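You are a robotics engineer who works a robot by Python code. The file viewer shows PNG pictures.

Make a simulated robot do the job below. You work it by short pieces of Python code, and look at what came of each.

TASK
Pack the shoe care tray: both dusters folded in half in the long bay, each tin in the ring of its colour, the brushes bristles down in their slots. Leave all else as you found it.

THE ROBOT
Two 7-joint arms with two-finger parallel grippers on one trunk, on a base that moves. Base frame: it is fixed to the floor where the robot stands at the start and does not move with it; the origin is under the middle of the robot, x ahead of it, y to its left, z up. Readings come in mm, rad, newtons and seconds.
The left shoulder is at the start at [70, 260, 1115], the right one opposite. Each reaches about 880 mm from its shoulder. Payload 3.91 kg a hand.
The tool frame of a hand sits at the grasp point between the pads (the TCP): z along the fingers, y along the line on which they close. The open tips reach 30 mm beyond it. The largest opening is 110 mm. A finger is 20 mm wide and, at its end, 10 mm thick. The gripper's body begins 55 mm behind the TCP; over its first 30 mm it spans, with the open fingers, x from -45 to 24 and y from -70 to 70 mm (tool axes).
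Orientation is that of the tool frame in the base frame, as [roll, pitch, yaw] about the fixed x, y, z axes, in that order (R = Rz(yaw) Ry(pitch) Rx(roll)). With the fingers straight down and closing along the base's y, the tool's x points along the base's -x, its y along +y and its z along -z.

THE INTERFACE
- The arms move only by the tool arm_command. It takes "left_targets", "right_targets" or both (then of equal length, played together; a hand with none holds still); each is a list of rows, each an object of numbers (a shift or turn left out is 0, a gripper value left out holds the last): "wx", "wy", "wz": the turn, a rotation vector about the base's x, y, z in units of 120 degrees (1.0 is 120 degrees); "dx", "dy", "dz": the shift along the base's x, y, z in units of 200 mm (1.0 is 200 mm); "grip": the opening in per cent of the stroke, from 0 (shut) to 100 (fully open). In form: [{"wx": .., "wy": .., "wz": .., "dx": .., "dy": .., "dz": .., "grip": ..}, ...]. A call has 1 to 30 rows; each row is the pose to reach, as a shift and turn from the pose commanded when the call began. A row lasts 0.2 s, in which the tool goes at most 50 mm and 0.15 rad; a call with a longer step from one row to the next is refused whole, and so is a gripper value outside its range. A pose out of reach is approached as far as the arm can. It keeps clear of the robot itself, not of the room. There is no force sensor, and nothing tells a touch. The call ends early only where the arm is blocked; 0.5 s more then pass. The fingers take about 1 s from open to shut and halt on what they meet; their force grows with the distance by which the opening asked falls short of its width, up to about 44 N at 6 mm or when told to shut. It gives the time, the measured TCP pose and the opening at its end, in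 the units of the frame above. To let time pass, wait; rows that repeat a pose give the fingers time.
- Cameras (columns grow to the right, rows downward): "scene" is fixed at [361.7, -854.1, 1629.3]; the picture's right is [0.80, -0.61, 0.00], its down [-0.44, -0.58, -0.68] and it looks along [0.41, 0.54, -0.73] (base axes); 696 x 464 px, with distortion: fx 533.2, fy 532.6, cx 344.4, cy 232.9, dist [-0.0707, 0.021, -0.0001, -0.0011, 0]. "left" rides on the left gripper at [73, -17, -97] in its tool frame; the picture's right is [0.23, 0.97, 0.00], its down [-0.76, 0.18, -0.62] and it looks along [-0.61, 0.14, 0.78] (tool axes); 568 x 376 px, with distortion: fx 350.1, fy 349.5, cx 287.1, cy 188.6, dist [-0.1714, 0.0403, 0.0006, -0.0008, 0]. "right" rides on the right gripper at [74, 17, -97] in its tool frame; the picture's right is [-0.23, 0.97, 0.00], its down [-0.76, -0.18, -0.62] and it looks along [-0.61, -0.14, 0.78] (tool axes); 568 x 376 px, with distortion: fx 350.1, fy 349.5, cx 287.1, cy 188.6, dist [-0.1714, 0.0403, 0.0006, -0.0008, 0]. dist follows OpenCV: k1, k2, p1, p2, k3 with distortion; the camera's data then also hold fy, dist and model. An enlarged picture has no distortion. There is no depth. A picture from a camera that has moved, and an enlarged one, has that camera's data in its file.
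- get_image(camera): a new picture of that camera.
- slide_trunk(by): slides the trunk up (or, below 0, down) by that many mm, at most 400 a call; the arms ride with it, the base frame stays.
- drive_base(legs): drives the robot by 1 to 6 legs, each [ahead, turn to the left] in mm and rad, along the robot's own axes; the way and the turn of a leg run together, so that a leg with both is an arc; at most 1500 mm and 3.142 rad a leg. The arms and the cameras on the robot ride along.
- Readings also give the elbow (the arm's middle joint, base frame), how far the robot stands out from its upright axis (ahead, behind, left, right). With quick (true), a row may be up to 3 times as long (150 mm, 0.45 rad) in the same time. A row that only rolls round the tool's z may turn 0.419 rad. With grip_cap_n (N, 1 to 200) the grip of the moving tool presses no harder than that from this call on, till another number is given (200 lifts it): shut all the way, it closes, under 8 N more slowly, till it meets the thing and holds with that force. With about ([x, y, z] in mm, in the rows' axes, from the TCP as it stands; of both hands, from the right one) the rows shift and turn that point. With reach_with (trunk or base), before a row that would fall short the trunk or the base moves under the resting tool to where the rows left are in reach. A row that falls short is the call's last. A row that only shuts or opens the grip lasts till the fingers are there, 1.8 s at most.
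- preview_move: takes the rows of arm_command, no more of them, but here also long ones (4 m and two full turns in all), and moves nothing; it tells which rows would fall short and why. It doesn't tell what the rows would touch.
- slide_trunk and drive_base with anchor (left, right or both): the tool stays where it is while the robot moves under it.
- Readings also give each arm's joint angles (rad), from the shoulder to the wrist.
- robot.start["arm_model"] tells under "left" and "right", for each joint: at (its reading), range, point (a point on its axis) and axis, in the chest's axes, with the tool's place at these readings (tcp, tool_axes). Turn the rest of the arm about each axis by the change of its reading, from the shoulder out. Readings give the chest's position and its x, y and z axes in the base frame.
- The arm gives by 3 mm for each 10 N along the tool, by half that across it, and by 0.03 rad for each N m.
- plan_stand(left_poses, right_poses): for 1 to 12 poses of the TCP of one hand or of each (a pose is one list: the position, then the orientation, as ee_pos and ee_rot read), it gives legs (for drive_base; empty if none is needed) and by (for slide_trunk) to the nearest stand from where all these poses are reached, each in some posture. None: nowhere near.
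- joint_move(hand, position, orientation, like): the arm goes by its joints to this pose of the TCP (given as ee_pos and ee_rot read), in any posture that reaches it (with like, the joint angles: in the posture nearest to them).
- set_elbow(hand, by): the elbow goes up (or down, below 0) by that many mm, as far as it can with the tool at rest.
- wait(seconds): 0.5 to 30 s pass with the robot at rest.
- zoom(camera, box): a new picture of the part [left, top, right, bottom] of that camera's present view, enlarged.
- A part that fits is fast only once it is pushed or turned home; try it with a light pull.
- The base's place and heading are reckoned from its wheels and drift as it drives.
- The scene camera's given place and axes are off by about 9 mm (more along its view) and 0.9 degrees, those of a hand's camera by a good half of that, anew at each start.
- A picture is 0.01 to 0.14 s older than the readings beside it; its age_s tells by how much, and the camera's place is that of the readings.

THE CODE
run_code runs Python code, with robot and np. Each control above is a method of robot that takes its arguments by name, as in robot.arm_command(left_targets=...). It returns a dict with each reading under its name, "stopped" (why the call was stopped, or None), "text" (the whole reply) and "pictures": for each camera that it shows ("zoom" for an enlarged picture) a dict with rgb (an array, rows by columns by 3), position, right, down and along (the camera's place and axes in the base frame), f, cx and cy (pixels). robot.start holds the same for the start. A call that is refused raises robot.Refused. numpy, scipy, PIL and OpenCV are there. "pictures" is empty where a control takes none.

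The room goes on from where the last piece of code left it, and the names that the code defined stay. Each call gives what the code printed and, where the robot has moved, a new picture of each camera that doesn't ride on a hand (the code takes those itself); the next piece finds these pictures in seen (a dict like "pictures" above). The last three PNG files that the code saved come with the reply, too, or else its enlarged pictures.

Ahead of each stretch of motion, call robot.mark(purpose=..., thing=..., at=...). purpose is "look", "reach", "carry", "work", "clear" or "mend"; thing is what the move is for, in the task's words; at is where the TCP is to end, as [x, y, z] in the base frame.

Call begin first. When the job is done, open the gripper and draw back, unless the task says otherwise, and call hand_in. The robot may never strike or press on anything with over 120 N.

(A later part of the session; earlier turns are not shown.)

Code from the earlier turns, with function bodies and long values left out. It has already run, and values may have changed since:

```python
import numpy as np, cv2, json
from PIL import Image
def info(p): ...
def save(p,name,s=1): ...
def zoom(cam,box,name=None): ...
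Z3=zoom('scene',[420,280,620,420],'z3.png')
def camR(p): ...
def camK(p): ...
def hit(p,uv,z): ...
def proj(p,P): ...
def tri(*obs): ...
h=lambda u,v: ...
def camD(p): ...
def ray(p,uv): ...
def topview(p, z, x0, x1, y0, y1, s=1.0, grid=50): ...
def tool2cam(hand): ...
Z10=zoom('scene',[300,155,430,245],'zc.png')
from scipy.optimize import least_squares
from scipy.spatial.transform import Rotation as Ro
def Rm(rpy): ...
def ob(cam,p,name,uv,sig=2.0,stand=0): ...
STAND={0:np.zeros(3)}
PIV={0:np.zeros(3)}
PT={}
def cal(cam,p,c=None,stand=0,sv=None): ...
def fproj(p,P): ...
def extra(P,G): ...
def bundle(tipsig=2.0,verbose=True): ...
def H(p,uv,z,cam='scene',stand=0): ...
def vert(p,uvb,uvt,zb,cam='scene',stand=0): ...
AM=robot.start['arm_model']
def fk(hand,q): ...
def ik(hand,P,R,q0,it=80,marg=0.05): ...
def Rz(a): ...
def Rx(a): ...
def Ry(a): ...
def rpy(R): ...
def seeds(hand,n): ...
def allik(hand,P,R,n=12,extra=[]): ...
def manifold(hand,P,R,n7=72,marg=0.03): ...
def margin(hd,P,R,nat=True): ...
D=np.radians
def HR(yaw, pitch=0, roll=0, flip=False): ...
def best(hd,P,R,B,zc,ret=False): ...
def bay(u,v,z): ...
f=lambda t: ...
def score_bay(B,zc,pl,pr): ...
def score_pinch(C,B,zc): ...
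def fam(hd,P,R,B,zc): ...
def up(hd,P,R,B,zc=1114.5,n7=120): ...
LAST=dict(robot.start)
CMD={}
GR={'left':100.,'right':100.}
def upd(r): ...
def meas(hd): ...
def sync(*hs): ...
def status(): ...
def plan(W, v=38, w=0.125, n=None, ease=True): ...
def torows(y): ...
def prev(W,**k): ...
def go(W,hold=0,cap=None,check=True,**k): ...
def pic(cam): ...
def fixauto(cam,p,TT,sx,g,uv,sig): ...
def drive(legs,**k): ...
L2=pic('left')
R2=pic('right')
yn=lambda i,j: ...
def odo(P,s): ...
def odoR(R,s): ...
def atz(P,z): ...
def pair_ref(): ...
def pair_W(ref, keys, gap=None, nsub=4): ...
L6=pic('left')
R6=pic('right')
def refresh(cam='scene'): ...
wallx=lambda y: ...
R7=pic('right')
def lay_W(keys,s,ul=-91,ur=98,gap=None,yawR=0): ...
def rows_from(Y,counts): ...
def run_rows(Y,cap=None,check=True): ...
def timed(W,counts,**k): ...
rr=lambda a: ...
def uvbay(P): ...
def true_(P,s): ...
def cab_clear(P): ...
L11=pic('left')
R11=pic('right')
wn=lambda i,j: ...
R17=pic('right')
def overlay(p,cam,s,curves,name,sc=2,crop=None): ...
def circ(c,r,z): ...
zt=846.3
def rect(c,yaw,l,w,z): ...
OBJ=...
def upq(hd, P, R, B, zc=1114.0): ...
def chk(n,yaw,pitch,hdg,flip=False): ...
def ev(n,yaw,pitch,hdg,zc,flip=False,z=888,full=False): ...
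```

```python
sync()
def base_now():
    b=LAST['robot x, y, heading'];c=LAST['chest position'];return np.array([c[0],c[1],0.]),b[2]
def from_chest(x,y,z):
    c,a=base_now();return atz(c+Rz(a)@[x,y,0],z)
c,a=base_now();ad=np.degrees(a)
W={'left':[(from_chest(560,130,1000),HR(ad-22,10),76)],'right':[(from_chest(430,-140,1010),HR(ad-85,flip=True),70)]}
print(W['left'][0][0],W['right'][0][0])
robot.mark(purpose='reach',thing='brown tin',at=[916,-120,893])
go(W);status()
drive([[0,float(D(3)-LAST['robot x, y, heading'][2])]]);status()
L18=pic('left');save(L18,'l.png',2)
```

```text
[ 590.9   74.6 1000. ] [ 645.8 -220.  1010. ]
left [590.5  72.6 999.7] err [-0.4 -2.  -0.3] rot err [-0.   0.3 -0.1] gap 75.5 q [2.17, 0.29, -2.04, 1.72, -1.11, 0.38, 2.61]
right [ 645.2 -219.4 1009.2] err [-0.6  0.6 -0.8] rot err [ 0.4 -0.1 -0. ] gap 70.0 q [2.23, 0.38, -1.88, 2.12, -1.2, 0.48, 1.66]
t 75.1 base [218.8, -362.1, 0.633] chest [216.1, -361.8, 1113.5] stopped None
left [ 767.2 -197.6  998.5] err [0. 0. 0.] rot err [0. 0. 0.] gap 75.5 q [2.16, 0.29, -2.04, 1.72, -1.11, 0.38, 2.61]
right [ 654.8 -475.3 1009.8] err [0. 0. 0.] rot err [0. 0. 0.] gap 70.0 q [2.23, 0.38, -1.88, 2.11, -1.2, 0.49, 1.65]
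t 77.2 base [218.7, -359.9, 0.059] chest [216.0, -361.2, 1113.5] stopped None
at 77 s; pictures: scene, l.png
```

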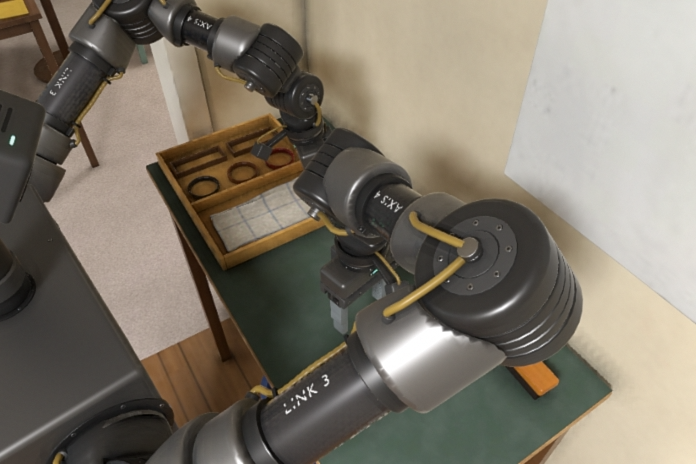

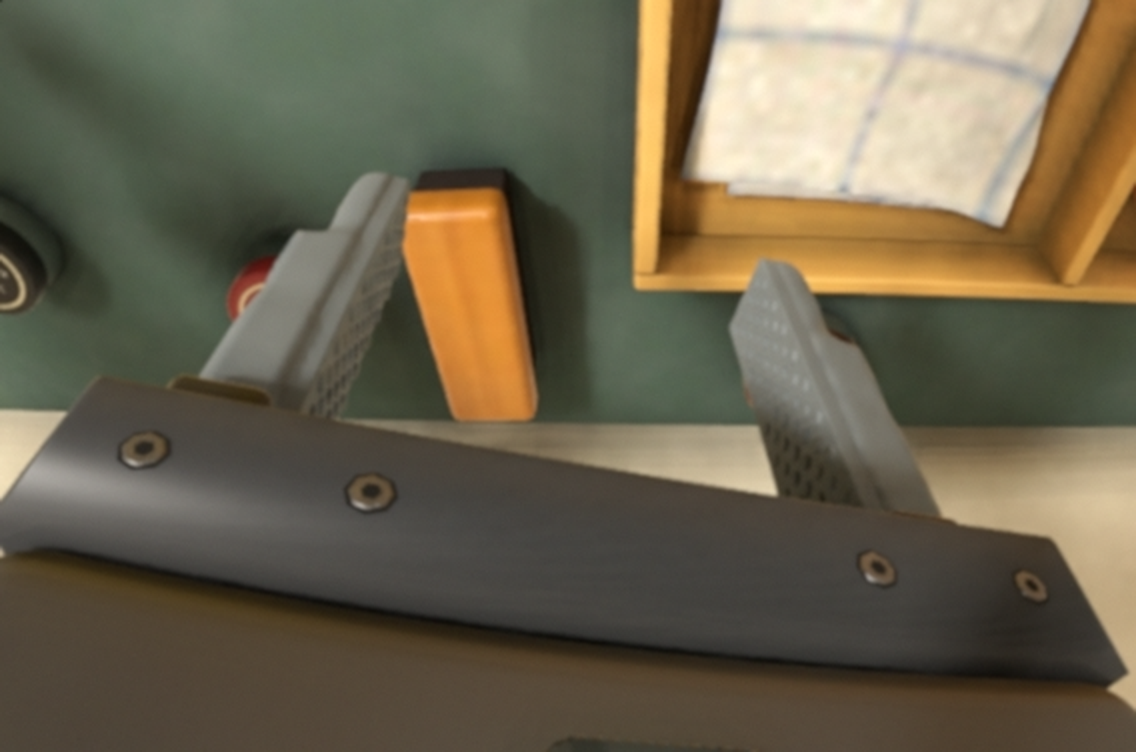

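```python
PIV[5]=np.array([216.,-361,0]);STAND[5]=np.zeros(3)
print('tFRt',H(L18,h(634,289),880,'left'),PT['tFRt'],'brush NL bottom',H(L18,h(505,169),846.3,'left'),(816.9,-243.4))
def fit_stand(s,pairs,prior=None):
    # pairs: (point in the odometry frame, true point)
    pr=np.zeros(3) if prior is None else prior
    def res(x): return np.r_[np.concatenate([(Rz(x[2])@(np.array([*a[:2],0.])-PIV[s])+PIV[s]+[x[0],x[1],0])[:2]-np.array(b[:2]) for a,b in pairs])/1.2,(x-pr)/[3,3,0.012]]
    so=least_squares(res,pr,x_scale=[1,1,.002]);STAND[s]=so.x;print('stand',s,so.x[:2],round(np.degrees(so.x[2]),2),'res',so.fun[:-3]*1.2)
fit_stand(5,[(H(L18,h(634,289),880,'left'),PT['tFRt']),(H(L18,h(505,169),846.3,'left'),(816.9,-243.4))])
def tin_pose(xy,yaw,pitch,z,s,ahead=5.5):
    P=np.array([xy[0],xy[1],z])-Rz(D(yaw))@[ahead,0,0];return odo(P,s),odoR(HR(yaw,pitch),s)
def wp(n,yaw,pitch,z,s=5,gap=None,back=0):
    p,R=tin_pose(OBJ[n],yaw,pitch,z,s,5.5+back);return (p,R,gap)
seq=[wp('tinB',-12,15,935,back=10),wp('tinB',-12,15,892.5),wp('tinB',-12,15,950),wp('ringB',-12,15,950),wp('ringB',-12,15,899),wp('ringB',-12,15,960),wp('tinR',-38,15,950),wp('tinR',-38,15,892.5),wp('tinR',-38,15,950),wp('ringR',-12,15,950),wp('ringR',-12,15,899),wp('ringR',-12,15,960)]
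def prev_seq(seq,hd='left',**extra):
    rows=[np.r_[p-CMD[hd][0],Ro.from_matrix(R@CMD[hd][1].T).as_rotvec(),GR[hd]] for p,R,_ in seq]
    print(robot.preview_move(**{hd+'_targets':torows(rows)})['text'])
prev_seq(seq)
```

```text
tFRt [ 857.3 -191.3  880. ] [ 853.7 -195.8  879.9] brush NL bottom [ 820.8 -239.8  846.3] (816.9, -243.4)
stand 5 [-4.1 -1.2] -0.25 res [ 0.3  0.5  0.4 -0.3]
every row is in reach
at 77 s; pictures: scene
```

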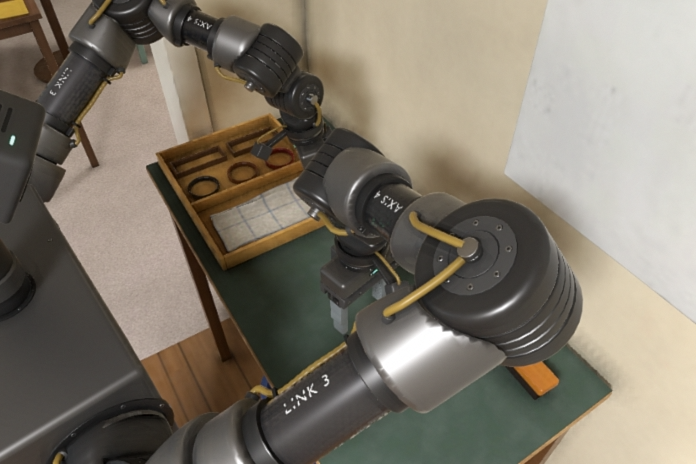

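```python
robot.mark(purpose='reach',thing='brown tin',at=wp('tinB',-12,15,892.5)[0].tolist())
go({'left':[wp('tinB',-12,15,965,back=40,gap=78),wp('tinB',-12,15,925,back=8)]});status()
L19=pic('left');save(L19,'l.png',2)
def show_tin(p,xy_odo,name,zb=846.3,crop=None,sc=3):
    overlay(p,'left',0,[(circ(xy_odo,21.6,zb+26),(0,255,255)),(circ(xy_odo,28.5,zb+24.5),(0,255,0)),(circ(xy_odo,27.5,zb),(255,0,255))],name,sc,crop)
show_tin(L19,odo([*OBJ['tinB'],0],5),'za.png',crop=[160,30,420,250],sc=4)
```

```text
left [ 911.7 -115.1  925.8] err [ 0.  -1.3  0.8] rot err [-0.1 -0.1 -0.3] gap 78.6 q [1.92, 0.25, -2.18, 1.11, -1.01, 0.37, 2.25]
right [ 654.7 -475.7 1009.7] err [-0.1 -0.4 -0.1] rot err [0. 0. 0.] gap 70.0 q [2.23, 0.38, -1.88, 2.11, -1.2, 0.49, 1.65]
t 79.9 base [218.8, -359.9, 0.061] chest [215.4, -362.0, 1112.8] stopped None
at 80 s; pictures: scene, l.png, za.png
```

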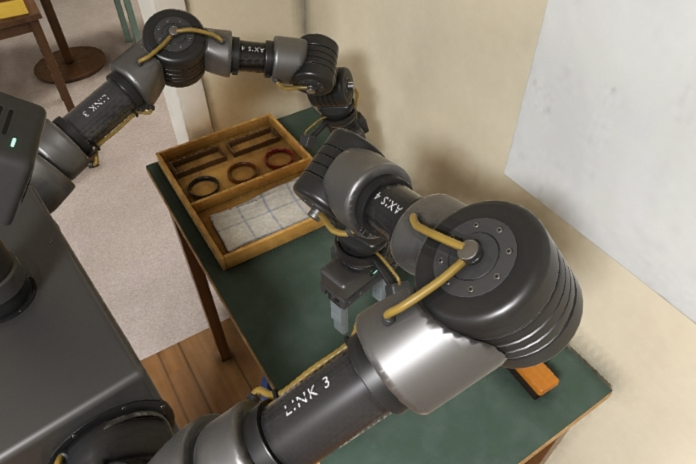

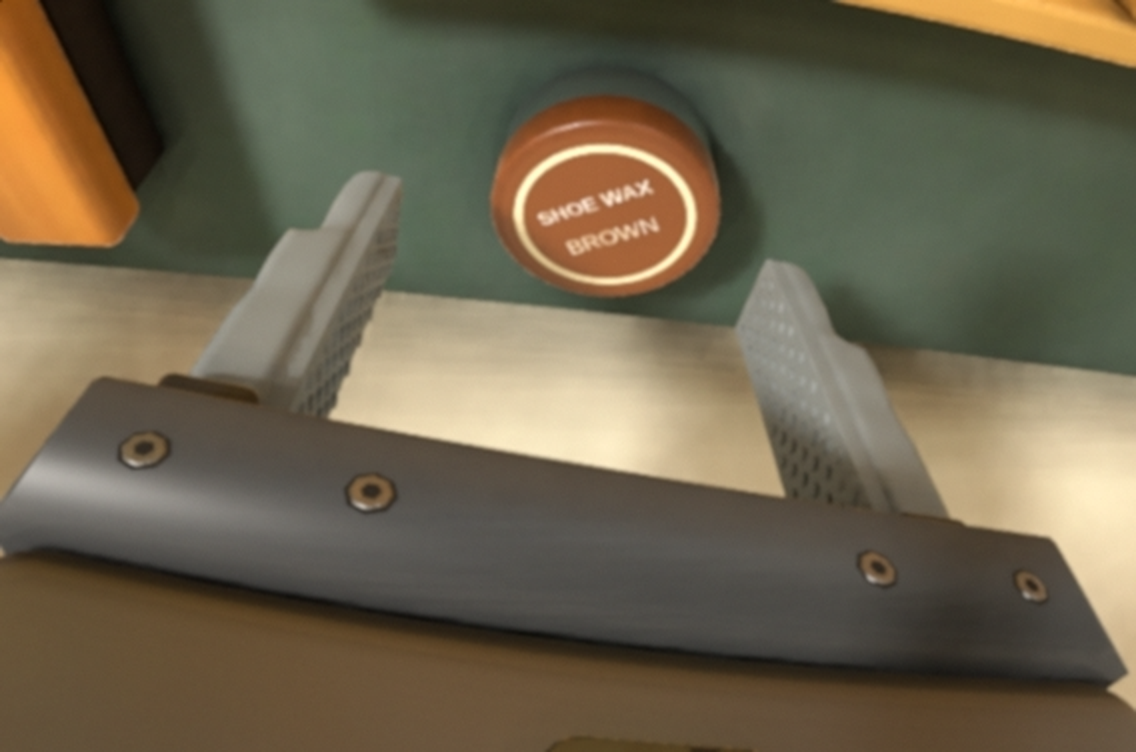

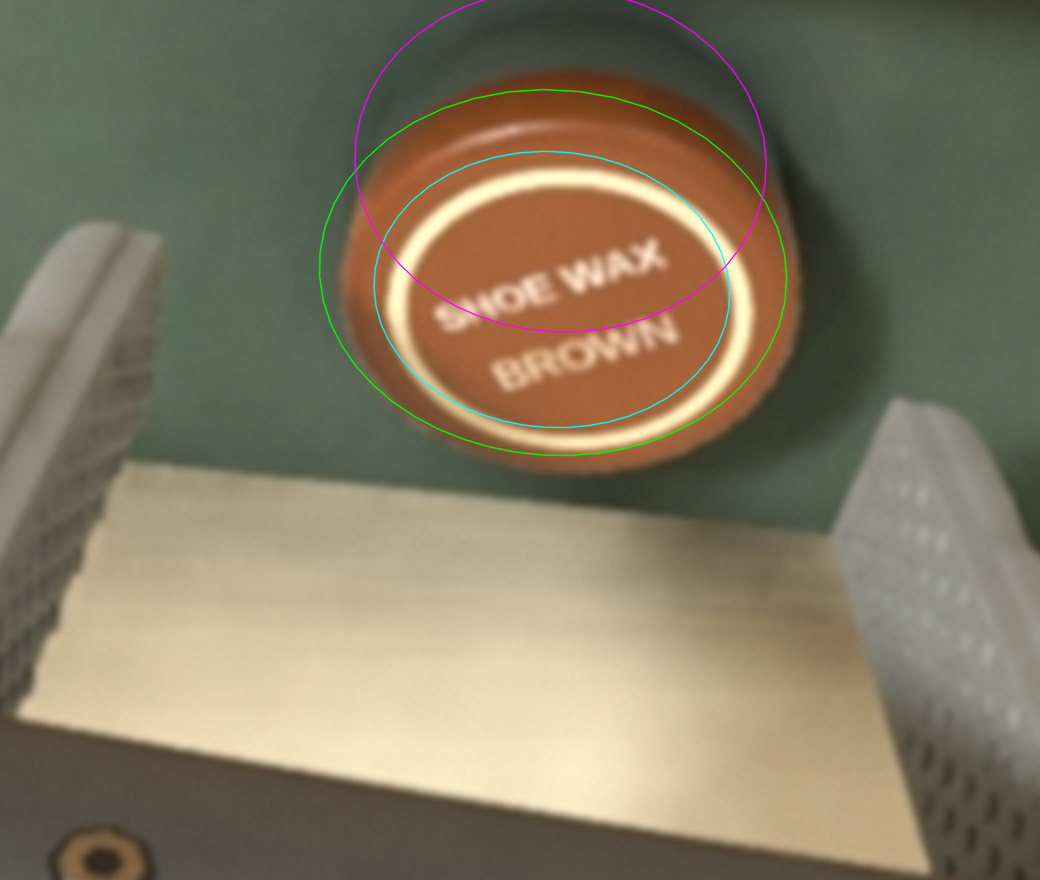

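```python
from scipy.ndimage import map_coordinates, gaussian_filter
from scipy.optimize import minimize
def fit_label(p,xy,z,r=None,cam='left',span=8):
    c=cal(cam,p);im=gaussian_filter(p['rgb'][...,1].astype(float),0.7)
    def sc(x):
        f=lambda rr_:(lambda uv:map_coordinates(im,[uv[:,1],uv[:,0]],order=1,mode='nearest'))(fproj(c,circ(x,rr_,z)))
        rr_=r or x[2];return -np.mean(np.clip(f(rr_)-np.maximum(f(rr_+2.6),f(rr_-2.6)),-20,150))
    g=min((sc([xy[0]+a,xy[1]+b,r or 21.3]),a,b) for a in np.arange(-span,span+.1,1) for b in np.arange(-span,span+.1,1))
    x0=np.array([xy[0]+g[1],xy[1]+g[2],21.3]);so=minimize(sc,x0,method='Nelder-Mead',options=dict(initial_simplex=np.r_[[x0],x0+0.6*np.eye(3)],xatol=.02,fatol=.02))
    return so.x,round(-so.fun,1)
print(fit_label(L11,odo([*OBJ['tinK'],0],3),872.3),fit_label(R7,odo([*OBJ['tinR'],0],1),872.3,cam='right'),fit_label(R2,odo([*OBJ['tinK'],0],1),872.3,cam='right'))
x,s_=fit_label(L19,odo([*OBJ['tinB'],0],5),872.3);print(x,s_,odo([*OBJ['tinB'],0],5))
sync('left');R_=odoR(HR(-12,15),5);fw=Rz(D(-12))@[1,0,0]
G=atz(x,892.5)-5.5*fw
timed({'left':[(G-2*fw+[0,0,14],R_,76),(G,R_,74),(G,R_,0),(G,R_,0)]},[2,2,3,1],cap=25);status()
L20=pic('left');save(L20,'l.png',2)
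x2,s_=fit_label(L20,x,872.3);print(x2,s_)
```

```text
(array([ 826.5, -487.7,   21. ]), np.float64(131.8)) (array([ 867.3, -341.8,   21.1]), np.float64(111.2)) (array([ 826.4, -487.5,   21.1]), np.float64(141.5))
[ 927.8 -114.2   21.2] 125.6 [ 924.9 -116.6    0. ]
left [ 923.1 -112.4  892.8] err [0.6 0.7 0.3] rot err [-0.   0.1  0.2] gap 54.7 q [1.84, 0.22, -2.19, 1.02, -0.98, 0.37, 2.22]
right [ 654.6 -475.6 1009.7] err [-0.2 -0.3 -0.1] rot err [0. 0. 0.] gap 70.0 q [2.23, 0.38, -1.88, 2.11, -1.2, 0.49, 1.65]
t 83.9 base [218.8, -359.9, 0.061] chest [215.4, -362.0, 1112.8] stopped None
[ 927.4 -115.2   21.1] 113.6
at 84 s; pictures: scene, l.png
```

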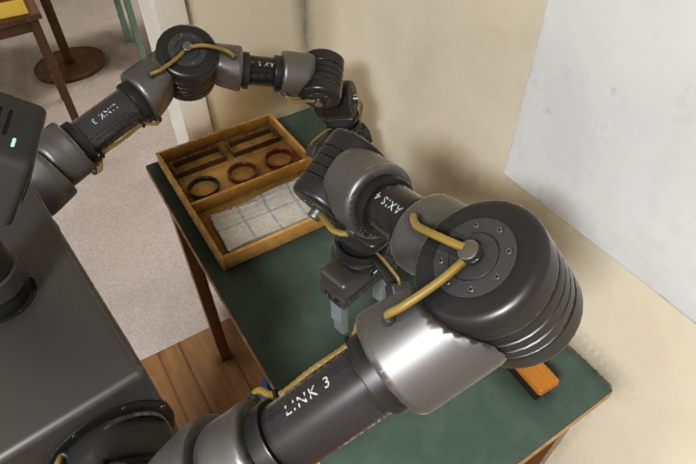

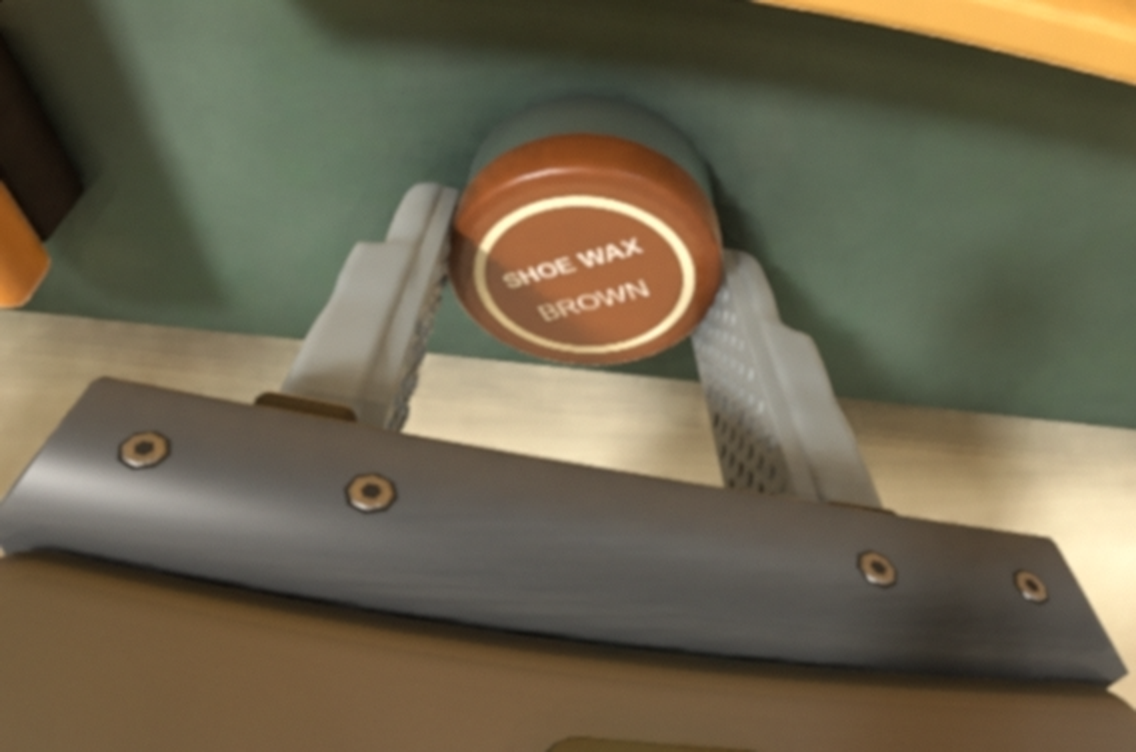

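```python
def hold_off(x,ztop=872.3):
    P,R=meas('left');return R.T@(np.array([x[0],x[1],ztop])-P)
def tcp_for(top,R,off): return np.array(top,float)-R@off
offB=hold_off(x2);print(offB)
sync('left');Rp=CMD['left'][1];P0=CMD['left'][0]
rg=odo([*OBJ['ringB'],0],5);Hh=tcp_for(atz(rg,872.3+40),Rp,offB)
robot.mark(purpose='carry',thing='brown tin',at=tcp_for(atz(rg,878.8),Rp,offB).tolist())
go({'left':[(P0+[-4,2,35],Rp,None),(atz(P0*0.75+Hh*0.25,952),Rp,None),(atz(P0*0.2+Hh*0.8,950),Rp,None),(Hh,Rp,None)]},v=32);status()
L21=pic('left');save(L21,'l.png',2)
P,R=meas('left');top=P+R@offB;print(top,fit_label(L21,top,top[2]))
overlay(L21,'left',0,[(circ(rg,31,861.5),(0,255,255)),(circ(rg,35,861.5),(0,255,0)),(circ(rg,35,852.5),(255,0,255))],'za.png',4,[160,0,420,220])
```

```text
[ 0.6 -1.8 21. ]
left [721.2  53.9 930.9] err [ 0.4 -0.5 -1.9] rot err [0.2 0.  0.1] gap 33.7 q [2.12, 0.94, -2.14, 1.93, -1.16, 0.09, 2.26]
right [ 654.7 -475.3 1009.7] err [-0.1  0.  -0.1] rot err [0. 0. 0.] gap 70.0 q [2.23, 0.38, -1.88, 2.12, -1.2, 0.48, 1.65]
t 86.8 base [218.8, -359.9, 0.061] chest [215.3, -361.5, 1114.3] stopped None
[725.5  51.2 910.4] (array([727.3,  47.9,  21.1]), np.float64(-3.1))
at 88 s; pictures: scene, l.png, za.png
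```

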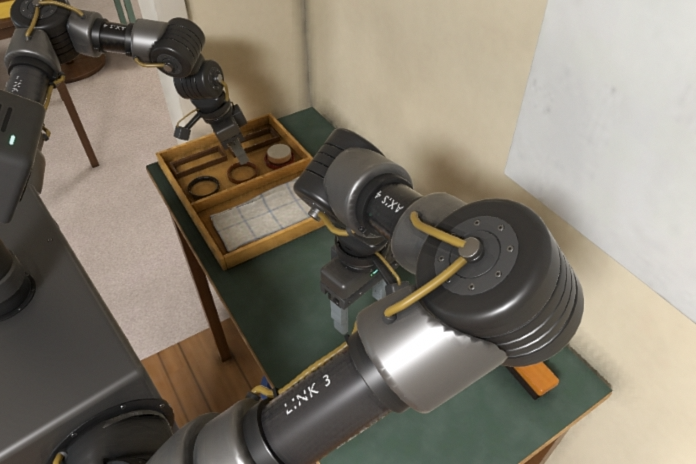

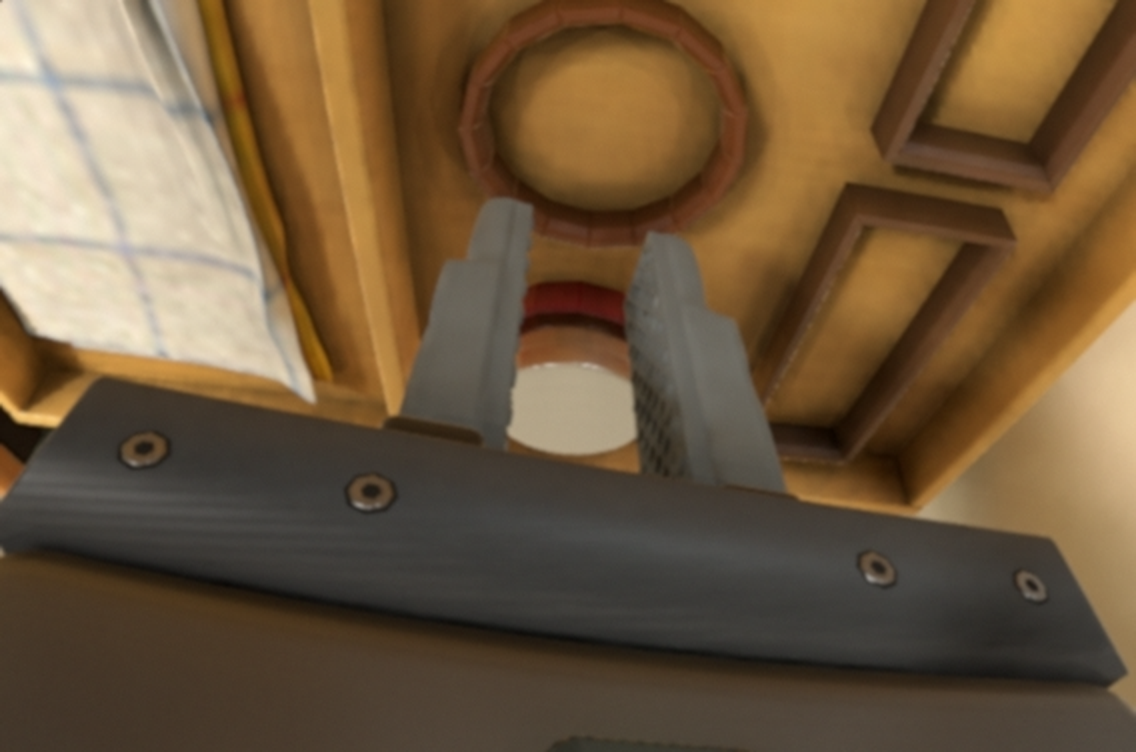

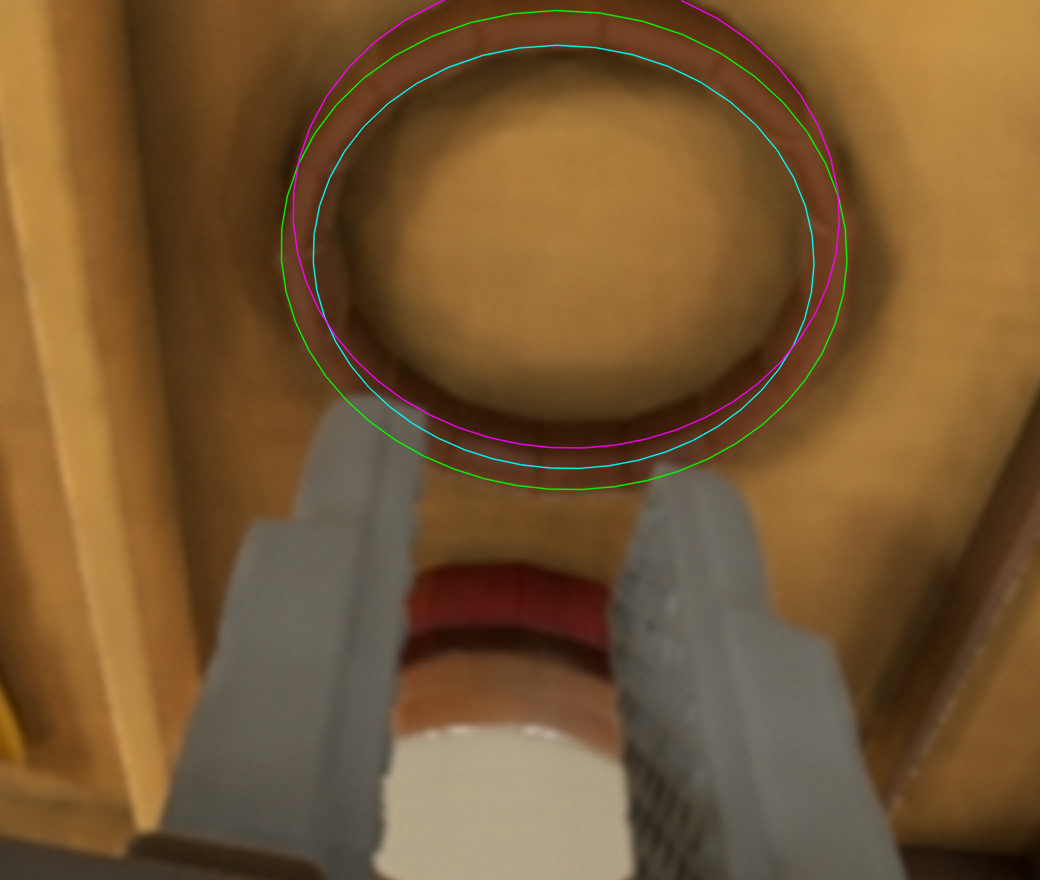

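```python
Z15=zoom('scene',[225,110,341,190],'za.png');L22=pic('left');save(L22,'l.png',2);ZL22=zoom('left',[220,120,360,240],'zb.png')
```

```text
at 88 s; pictures: za.png, l.png, zb.png
```

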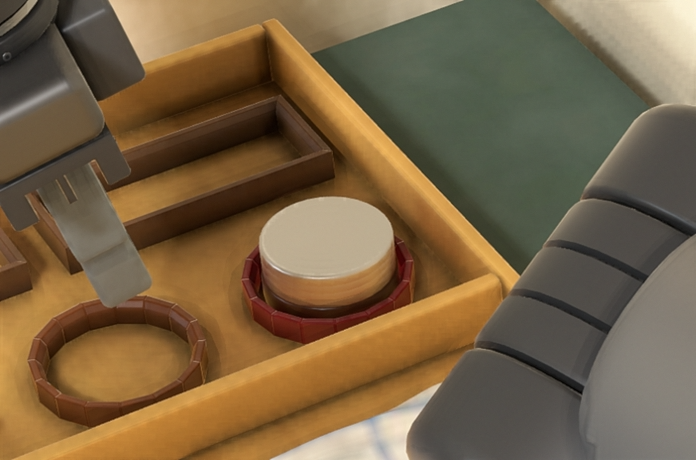

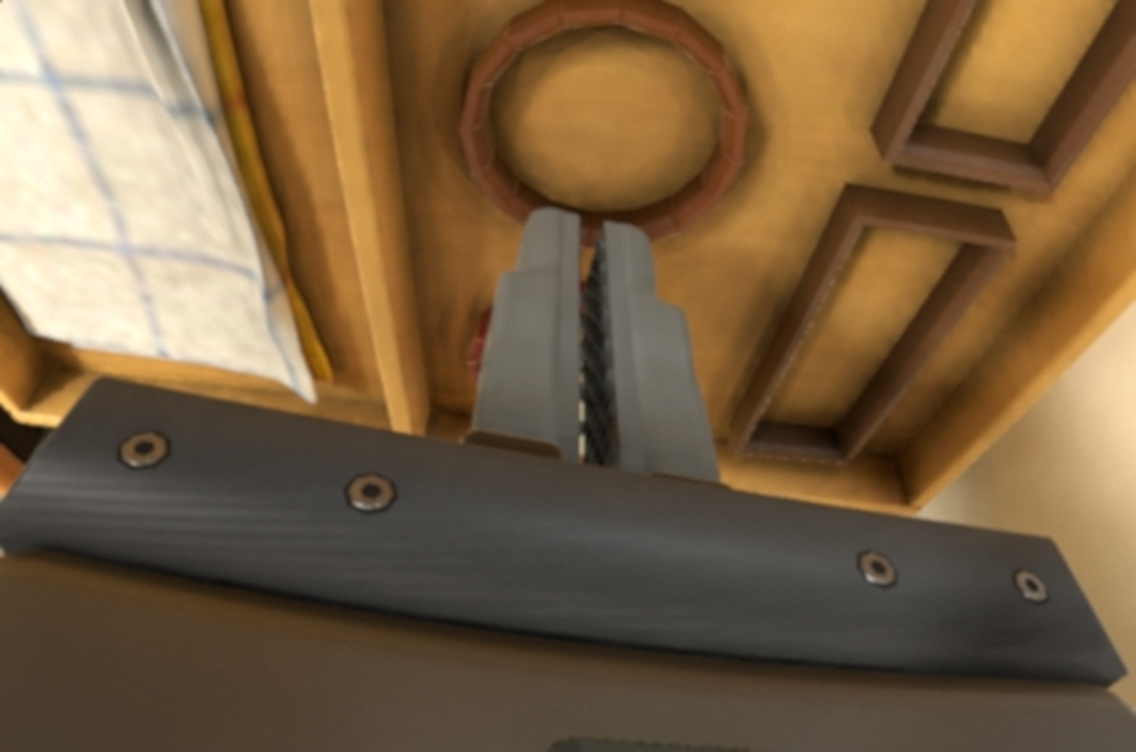

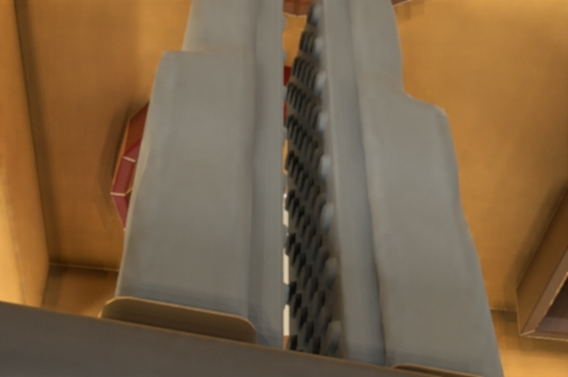

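```python
sync();LAST['left_finger_gap']
print('bottom face, scene',H(Z15,(327,237),878.7),'ring',H(Z15,(329,273),861.5),'hand',H(L21,h(572,412),878.7,'left'),'ringR odo',odo([*OBJ['ringR'],0],5))
c,a=base_now();ad=np.degrees(a)
def chestR(z,x):
    z=np.array(z,float);x=np.array(x,float);return Rz(a)@np.c_[x,np.cross(z,x),z]
def anyq(hd,P,R,zc=1114.):
    Q=Rz(-a);M=manifold(hd,Q@(np.array(P,float)-c-[0,0,zc]),Q@R,n7=90,marg=0.01)
    if not len(M): return None
    lo,hi=np.array(AM[hd]['range']).T;lo=lo.copy();lo[3]=0.25
    m=np.minimum(M-lo,hi-M).min(1);out=[]
    for sel in (M[:,0]>1.2,M[:,0]<=1.2):
        if sel.any(): i=np.where(sel)[0][m[sel].argmax()];out.append((round(float(m[i]),2),M[i].round(1).tolist(),fk(hd,M[i])[2][3].round().tolist()))
    return out
for X in (450,520):
  for nm,hd,y,z,x in [('L cam back','left',18,[0,-1,0],[-1,0,0]),('L cam up','left',18,[0,-1,0],[0,0,1]),('R cam up','right',-18,[0,1,0],[0,0,1]),('R cam back','right',-18,[0,1,0],[-1,0,0]),('R cam front','right',-18,[0,1,0],[1,0,0])]:
    print(X,nm,anyq(hd,from_chest(X,y,985),chestR(z,x)))
```

```text
bottom face, scene [817.   41.  878.7] ring [815.5  40.3 861.5] hand [821.   47.7 878.7] ringR odo [819.   45.9   0. ]
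450 L cam back [(0.14, [1.4, 0.7, -1.9, 2.1, 0.2, 0.2, 2.9], [365.0, 495.0, -48.0]), (0.35, [0.7, 0.5, -0.5, 2.1, -0.9, 0.2, 2.7], [300.0, 419.0, -256.0])]
450 L cam up [(0.43, [1.5, 0.7, -1.9, 2.1, 0.3, 0.2, -1.8], [367.0, 493.0, -41.0]), (0.45, [0.7, 0.5, -0.6, 2.1, -0.9, 0.2, -2.1], [302.0, 425.0, -251.0])]
450 R cam up [(0.43, [1.5, 0.7, -1.9, 2.1, 0.3, 0.2, -1.8], [367.0, -492.0, -41.0]), (0.45, [0.7, 0.5, -0.6, 2.1, -0.9, 0.2, -2.1], [302.0, -425.0, -251.0])]
450 R cam back [(0.14, [1.4, 0.7, -1.9, 2.1, 0.2, 0.2, 2.9], [365.0, -494.0, -47.0]), (0.35, [0.7, 0.5, -0.5, 2.1, -0.9, 0.2, 2.7], [300.0, -419.0, -256.0])]
450 R cam front [(0.43, [1.4, 0.8, -1.8, 2.1, 0.1, 0.3, -0.3], [358.0, -498.0, -67.0]), (0.44, [0.6, 0.4, -0.4, 2.1, -1.0, 0.2, -0.5], [297.0, -398.0, -271.0])]
520 L cam back [(0.14, [1.3, 0.7, -1.6, 1.8, -0.0, 0.4, 2.9], [369.0, 477.0, -88.0]), (0.46, [0.8, 0.4, -0.5, 1.8, -1.0, 0.3, 2.5], [335.0, 393.0, -238.0])]
520 L cam up [(0.68, [1.4, 0.7, -1.8, 1.8, 0.2, 0.4, -1.8], [379.0, 474.0, -53.0]), (0.7, [0.9, 0.6, -0.9, 1.8, -0.6, 0.4, -2.1], [345.0, 449.0, -181.0])]
520 R cam up [(0.68, [1.4, 0.7, -1.8, 1.8, 0.2, 0.4, -1.8], [379.0, -473.0, -53.0]), (0.7, [0.9, 0.6, -0.9, 1.8, -0.6, 0.4, -2.1], [345.0, -448.0, -181.0])]
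520 R cam back [(0.14, [1.3, 0.7, -1.6, 1.8, -0.0, 0.4, 2.9], [369.0, -477.0, -88.0]), (0.46, [0.8, 0.4, -0.5, 1.8, -1.0, 0.3, 2.5], [335.0, -392.0, -237.0])]
520 R cam front [(0.68, [1.4, 0.7, -1.7, 1.8, 0.1, 0.4, -0.2], [376.0, -475.0, -64.0]), (0.7, [0.9, 0.6, -0.8, 1.8, -0.6, 0.4, -0.5], [343.0, -441.0, -191.0])]
at 88 s; pictures: none, as the robot has not moved
```

```python
xb=np.array([820.5,46.5,0]);Rv=HR(-42)
robot.mark(purpose='mend',thing='brown tin',at=atz(xb,895.5).tolist())
go({'left':[(atz((xb+CMD['left'][0])/2,938),Ro.from_rotvec(0.5*Ro.from_matrix(Rv@CMD['left'][1].T).as_rotvec()).as_matrix()@CMD['left'][1],66),(atz(xb,925),Rv,66)]},cap=200);status()
L23=pic('left')
overlay(L23,'left',0,[(circ(xb,27,878.7),(0,255,255)),(circ(odo([*OBJ['ringR'],0],5),35,861.5),(0,255,0))],'za.png',4,[160,0,420,220])
```

```text
left [819.6  45.8 927. ] err [-0.9 -0.7  2. ] rot err [-0.2  0.  -0.1] gap 65.9 q [2.0, 0.5, -2.29, 1.21, -1.23, 0.52, 1.43]
right [ 654.8 -475.4 1009.7] err [ 0.1 -0.1  0. ] rot err [0. 0. 0.] gap 70.0 q [2.23, 0.38, -1.88, 2.12, -1.2, 0.48, 1.65]
t 89.6 base [218.7, -359.9, 0.061] chest [215.4, -361.7, 1114.3] stopped None
at 90 s; pictures: scene, za.png
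```

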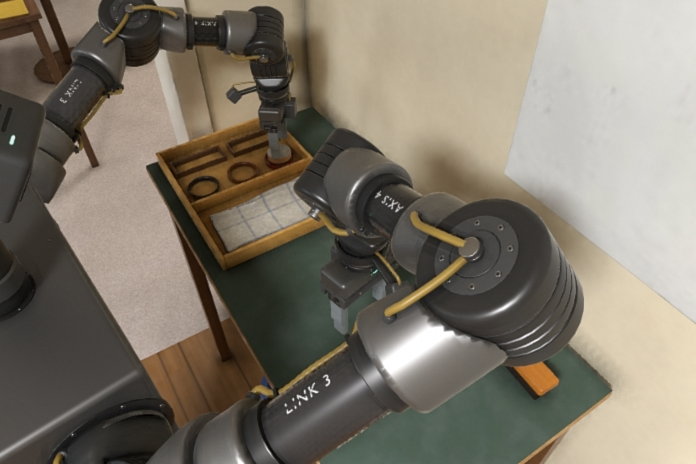

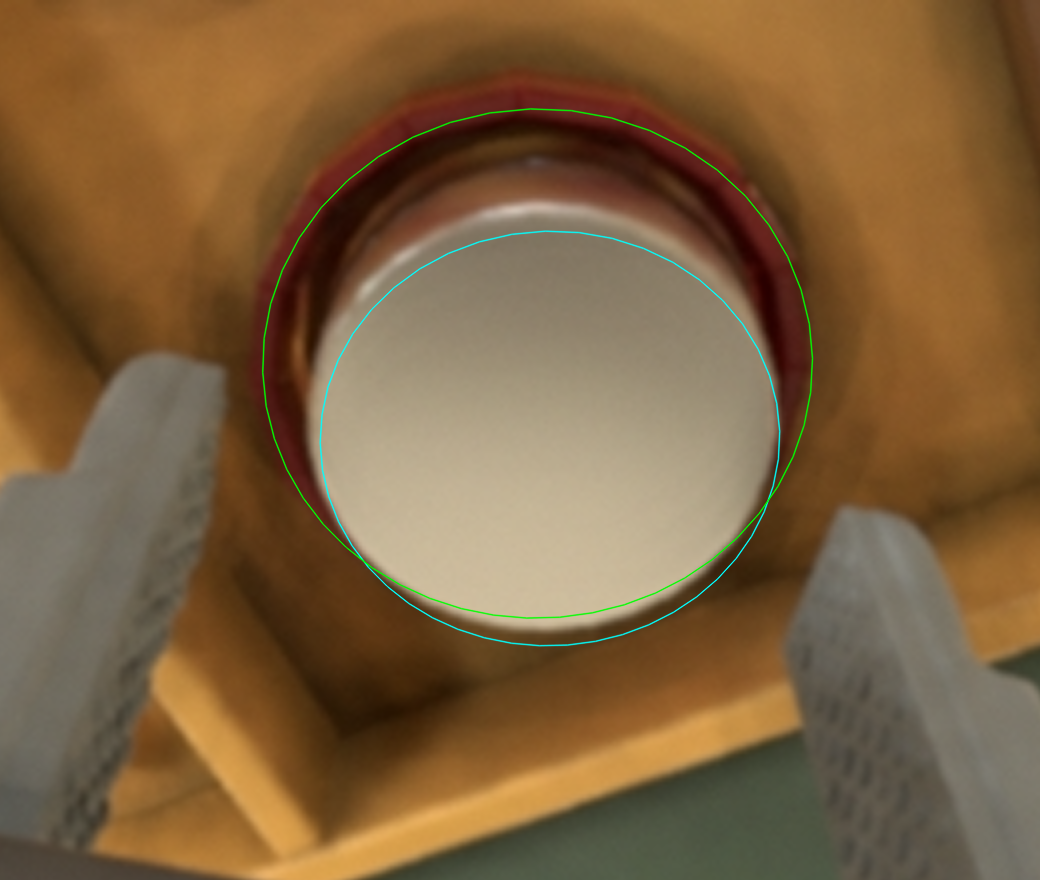

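```python
sync('left');fw=Rz(D(-42))@[1,0,0];lat=Rz(D(-42))@[0,1,0];G=atz(xb-2.5*fw+1*lat,895.5)
timed({'left':[(G+[0,0,8],Rv,66),(G,Rv,66),(G,Rv,0),(G,Rv,0)]},[2,2,2,2]);status()
La=pic('left');Pa=meas('left')
timed({'left':[(G+[0,0,16],Rv,0)]},[3]);status()
Lb=pic('left')
r=robot.wait(seconds=1.5);upd(r);status()
Lc=pic('left')
def strip(ps,name,box=(200,30,400,220),sc=3):
    Image.fromarray(np.concatenate([cv2.resize(np.ascontiguousarray(p['rgb'][box[1]:box[3],box[0]:box[2]]).astype(np.uint8),None,fx=sc,fy=sc,interpolation=cv2.INTER_CUBIC) for p in ps],1)).save(name)
strip([La,Lb,Lc],'za.png');zoom('scene',[235,110,325,180],'zb.png');
```

```text
left [817.4  49.1 899.6] err [-1.9  0.2  4.1] rot err [-0.1 -0.1  0. ] gap 52.8 q [1.94, 0.52, -2.28, 1.2, -1.19, 0.48, 1.44]
right [ 652.8 -476.1 1009.6] err [-1.9 -0.8 -0.1] rot err [ 0.  -0.1 -0. ] gap 70.0 q [2.23, 0.38, -1.88, 2.12, -1.2, 0.48, 1.65]
t 91.5 base [218.7, -359.9, 0.061] chest [216.3, -362.5, 1114.1] stopped None
left [818.6  49.7 909.8] err [-0.7  0.8 -1.7] rot err [-0.  0.  0.] gap 52.8 q [1.96, 0.52, -2.27, 1.21, -1.22, 0.49, 1.44]
right [ 654.7 -476.1 1009.2] err [ 0.  -0.8 -0.5] rot err [0. 0. 0.] gap 70.0 q [2.23, 0.38, -1.88, 2.12, -1.2, 0.49, 1.65]
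t 92.6 base [218.8, -359.9, 0.061] chest [216.0, -362.2, 1114.6] stopped None
left [818.6  49.4 909.9] err [-0.7  0.5 -1.6] rot err [-0.   0.2 -0. ] gap 52.8 q [1.96, 0.52, -2.27, 1.21, -1.22, 0.49, 1.44]
right [ 654.6 -476.3 1009. ] err [-0.1 -1.  -0.7] rot err [0. 0. 0.] gap 70.0 q [2.23, 0.38, -1.88, 2.12, -1.2, 0.49, 1.65]
t 94.1 base [218.8, -359.9, 0.061] chest [215.9, -362.4, 1114.6] stopped None
at 94 s; pictures: scene, za.png, zb.png
```

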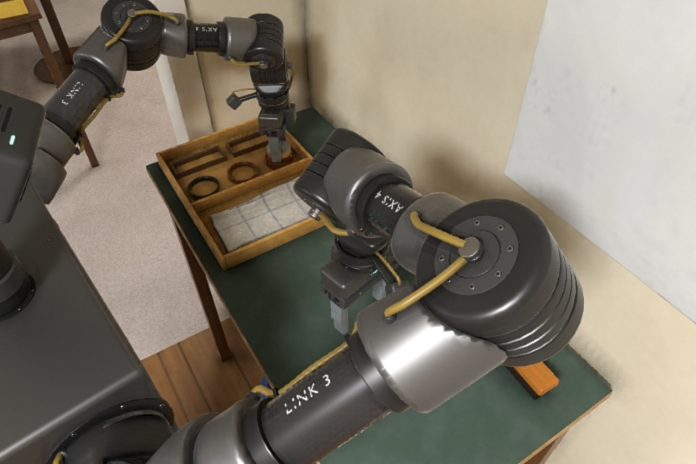

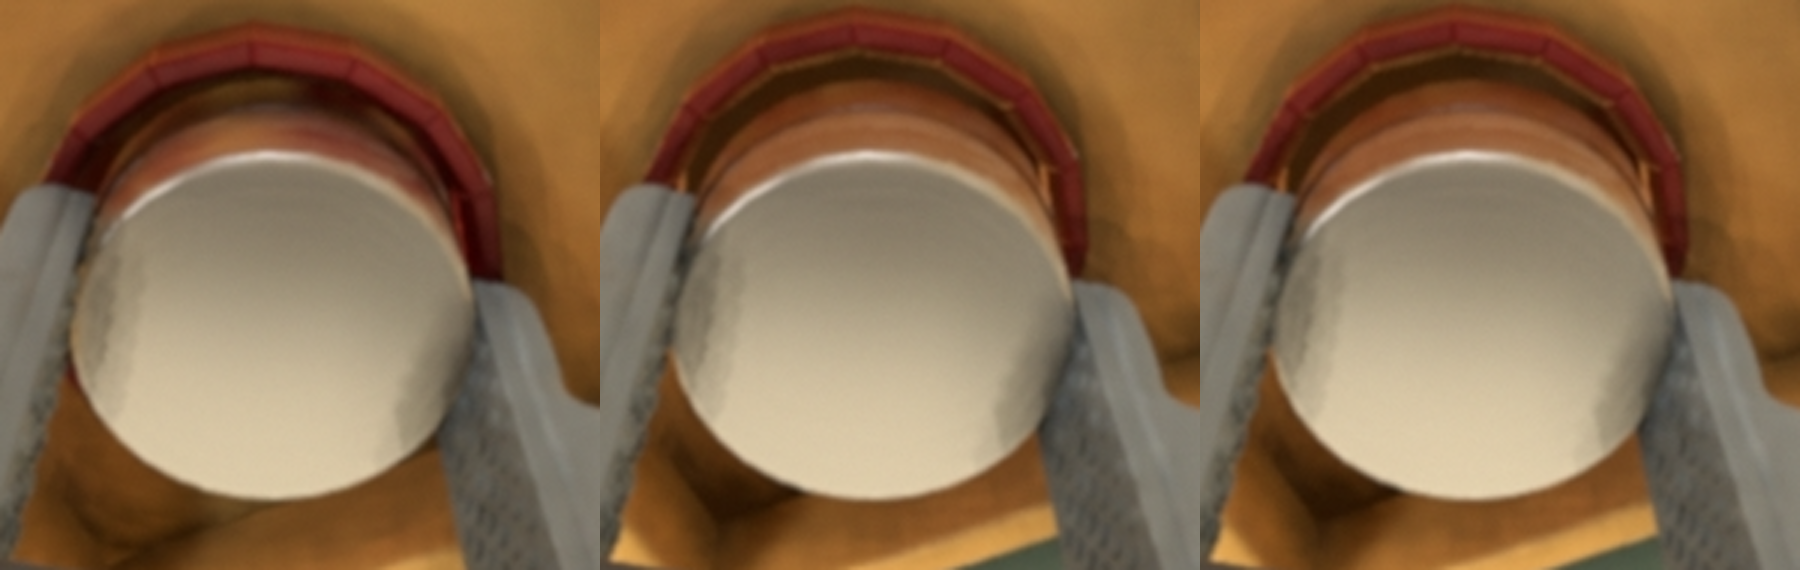

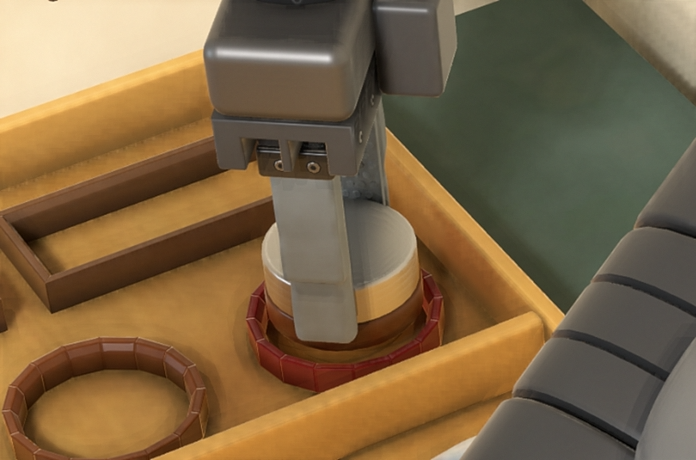

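```python
sync();c,a=base_now();ad=np.degrees(a);xc=Rz(a)@[1,0,0];yc=Rz(a)@[0,1,0]
RL0=HR(ad-45);RR0=HR(ad-45,flip=True)
tl=lambda d:Ro.from_rotvec(xc*D(d)).as_matrix()
HZ=1010
PLh=from_chest(500,30,HZ);PRh=PLh-yc*60.5
full={'left':[(CMD['left'][0]+[0,0,50],CMD['left'][1],None),(from_chest(570,260,1000),tl(-8)@RL0,None),(from_chest(510,90,1000),tl(-50)@RL0,None),(PLh,tl(-90)@RL0,None)],
      'right':[(CMD['right'][0],CMD['right'][1],None),(from_chest(450,-150,1010),tl(10)@HR(ad-70,flip=True),74),(from_chest(490,-130,1005),tl(50)@RR0,78),(PRh-yc*50,tl(90)@RR0,78)]}
prev(full,v=30,w=0.11)
prev({hd:full[hd]+[((PLh if hd=='left' else PRh),full[hd][-1][1],None)] for hd in full},v=30,w=0.11)
print(anyq('left',PLh,tl(-90)@RL0),anyq('right',PRh,tl(90)@RR0))
robot.mark(purpose='mend',thing='brown tin',at=PLh.tolist())
go({hd:full[hd][:3] for hd in full},v=27,w=0.11);status();print(LAST['left_elbow'],LAST['right_elbow'])
Ld=pic('left');strip([Lc,Ld],'za.png')
```

```text
rows 23 every row is in reach
rows 24 every row is in reach
[(0.58, [1.5, 0.7, -1.9, 1.9, 0.2, 0.4, 2.2], [370.0, 491.0, -27.0]), (0.6, [0.9, 0.6, -0.7, 1.9, -0.7, 0.3, 1.9], [335.0, 448.0, -197.0])] [(0.58, [1.6, 0.7, -2.0, 1.9, 0.3, 0.4, 0.6], [374.0, -486.0, -11.0]), (0.59, [0.9, 0.6, -0.8, 1.9, -0.6, 0.3, 0.4], [336.0, -459.0, -183.0])]
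left [ 718.5 -242.2 1001.4] err [-1.  -0.7  1.4] rot err [0.2 0.2 0.5] gap 52.7 q [1.78, 0.74, -1.69, 1.94, -0.66, 0.38, 2.24]
right [ 712.7 -462.5 1004. ] err [-0.2 -0.2 -1. ] rot err [ 0.   0.  -0.2] gap 77.8 q [1.88, 0.85, -1.8, 2.02, -0.6, 0.44, 0.66]
t 97.9 base [218.8, -359.9, 0.061] chest [216.7, -362.8, 1114.3] stopped None
[548.5, 150.2, 1175.4] [579.4, -864.8, 1188.2]
at 98 s; pictures: scene, za.png
```

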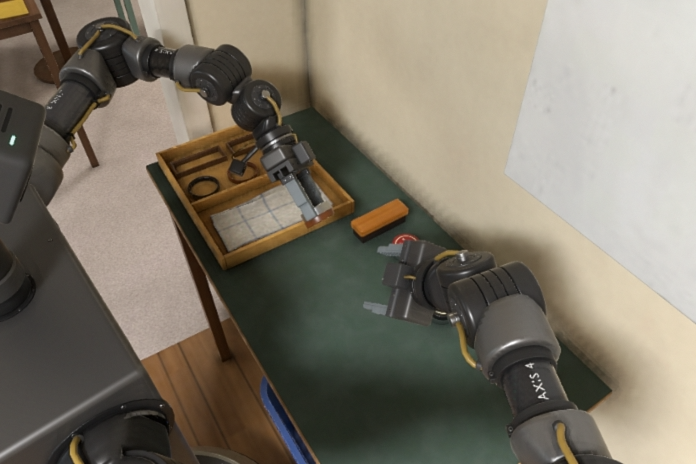

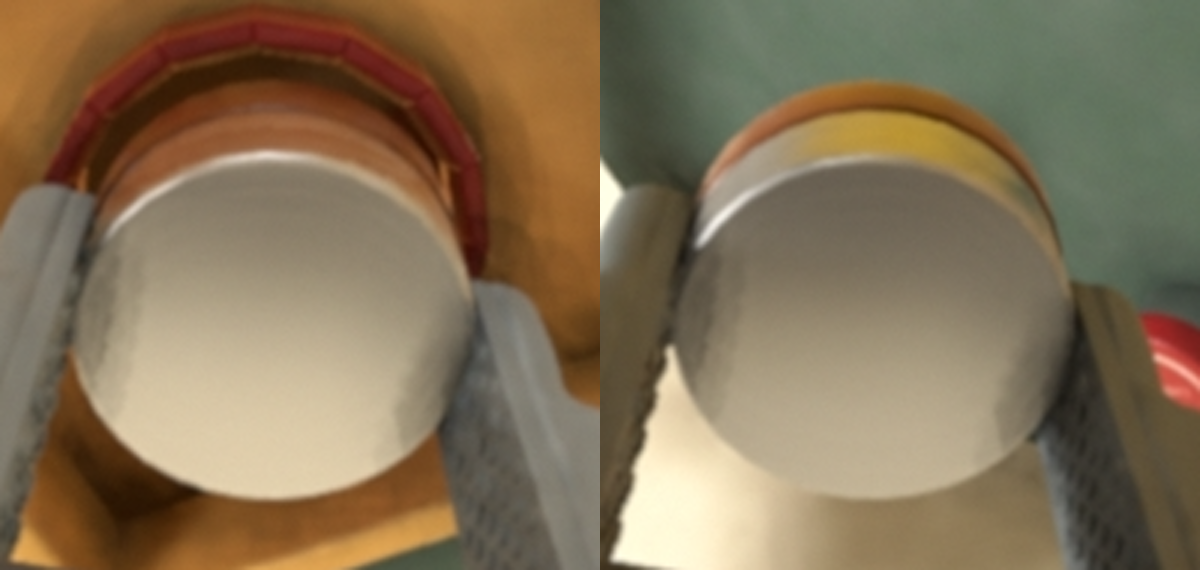

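```python
go({'left':[(PLh,tl(-90)@RL0,None)],'right':[(PRh-yc*38,tl(90)@RR0,78)]},v=27,w=0.11);status();print(LAST['left_elbow'],LAST['right_elbow'])
Le=pic('left');Re=pic('right');save(Re,'r.png',2);strip([Lc,Le],'za.png');zoom('scene',[300,210,416,320],'zb.png');
```

```text
left [ 712.9 -300.6 1010.2] err [-0.2  1.4  0.2] rot err [0.1 0.3 0.2] gap 52.7 q [1.31, 0.75, -1.53, 1.94, -0.03, 0.38, 2.12]
right [ 719.  -400.4 1010.7] err [-0.1 -0.1  0.7] rot err [-0.1 -0.1  0.2] gap 77.8 q [1.39, 0.84, -1.65, 1.95, 0.06, 0.47, 0.57]
t 100.1 base [218.7, -359.9, 0.061] chest [216.0, -363.4, 1112.1] stopped None
[541.9, 156.7, 1036.5] [585.6, -861.2, 1060.9]
at 100 s; pictures: scene, r.png, za.png, zb.png
```

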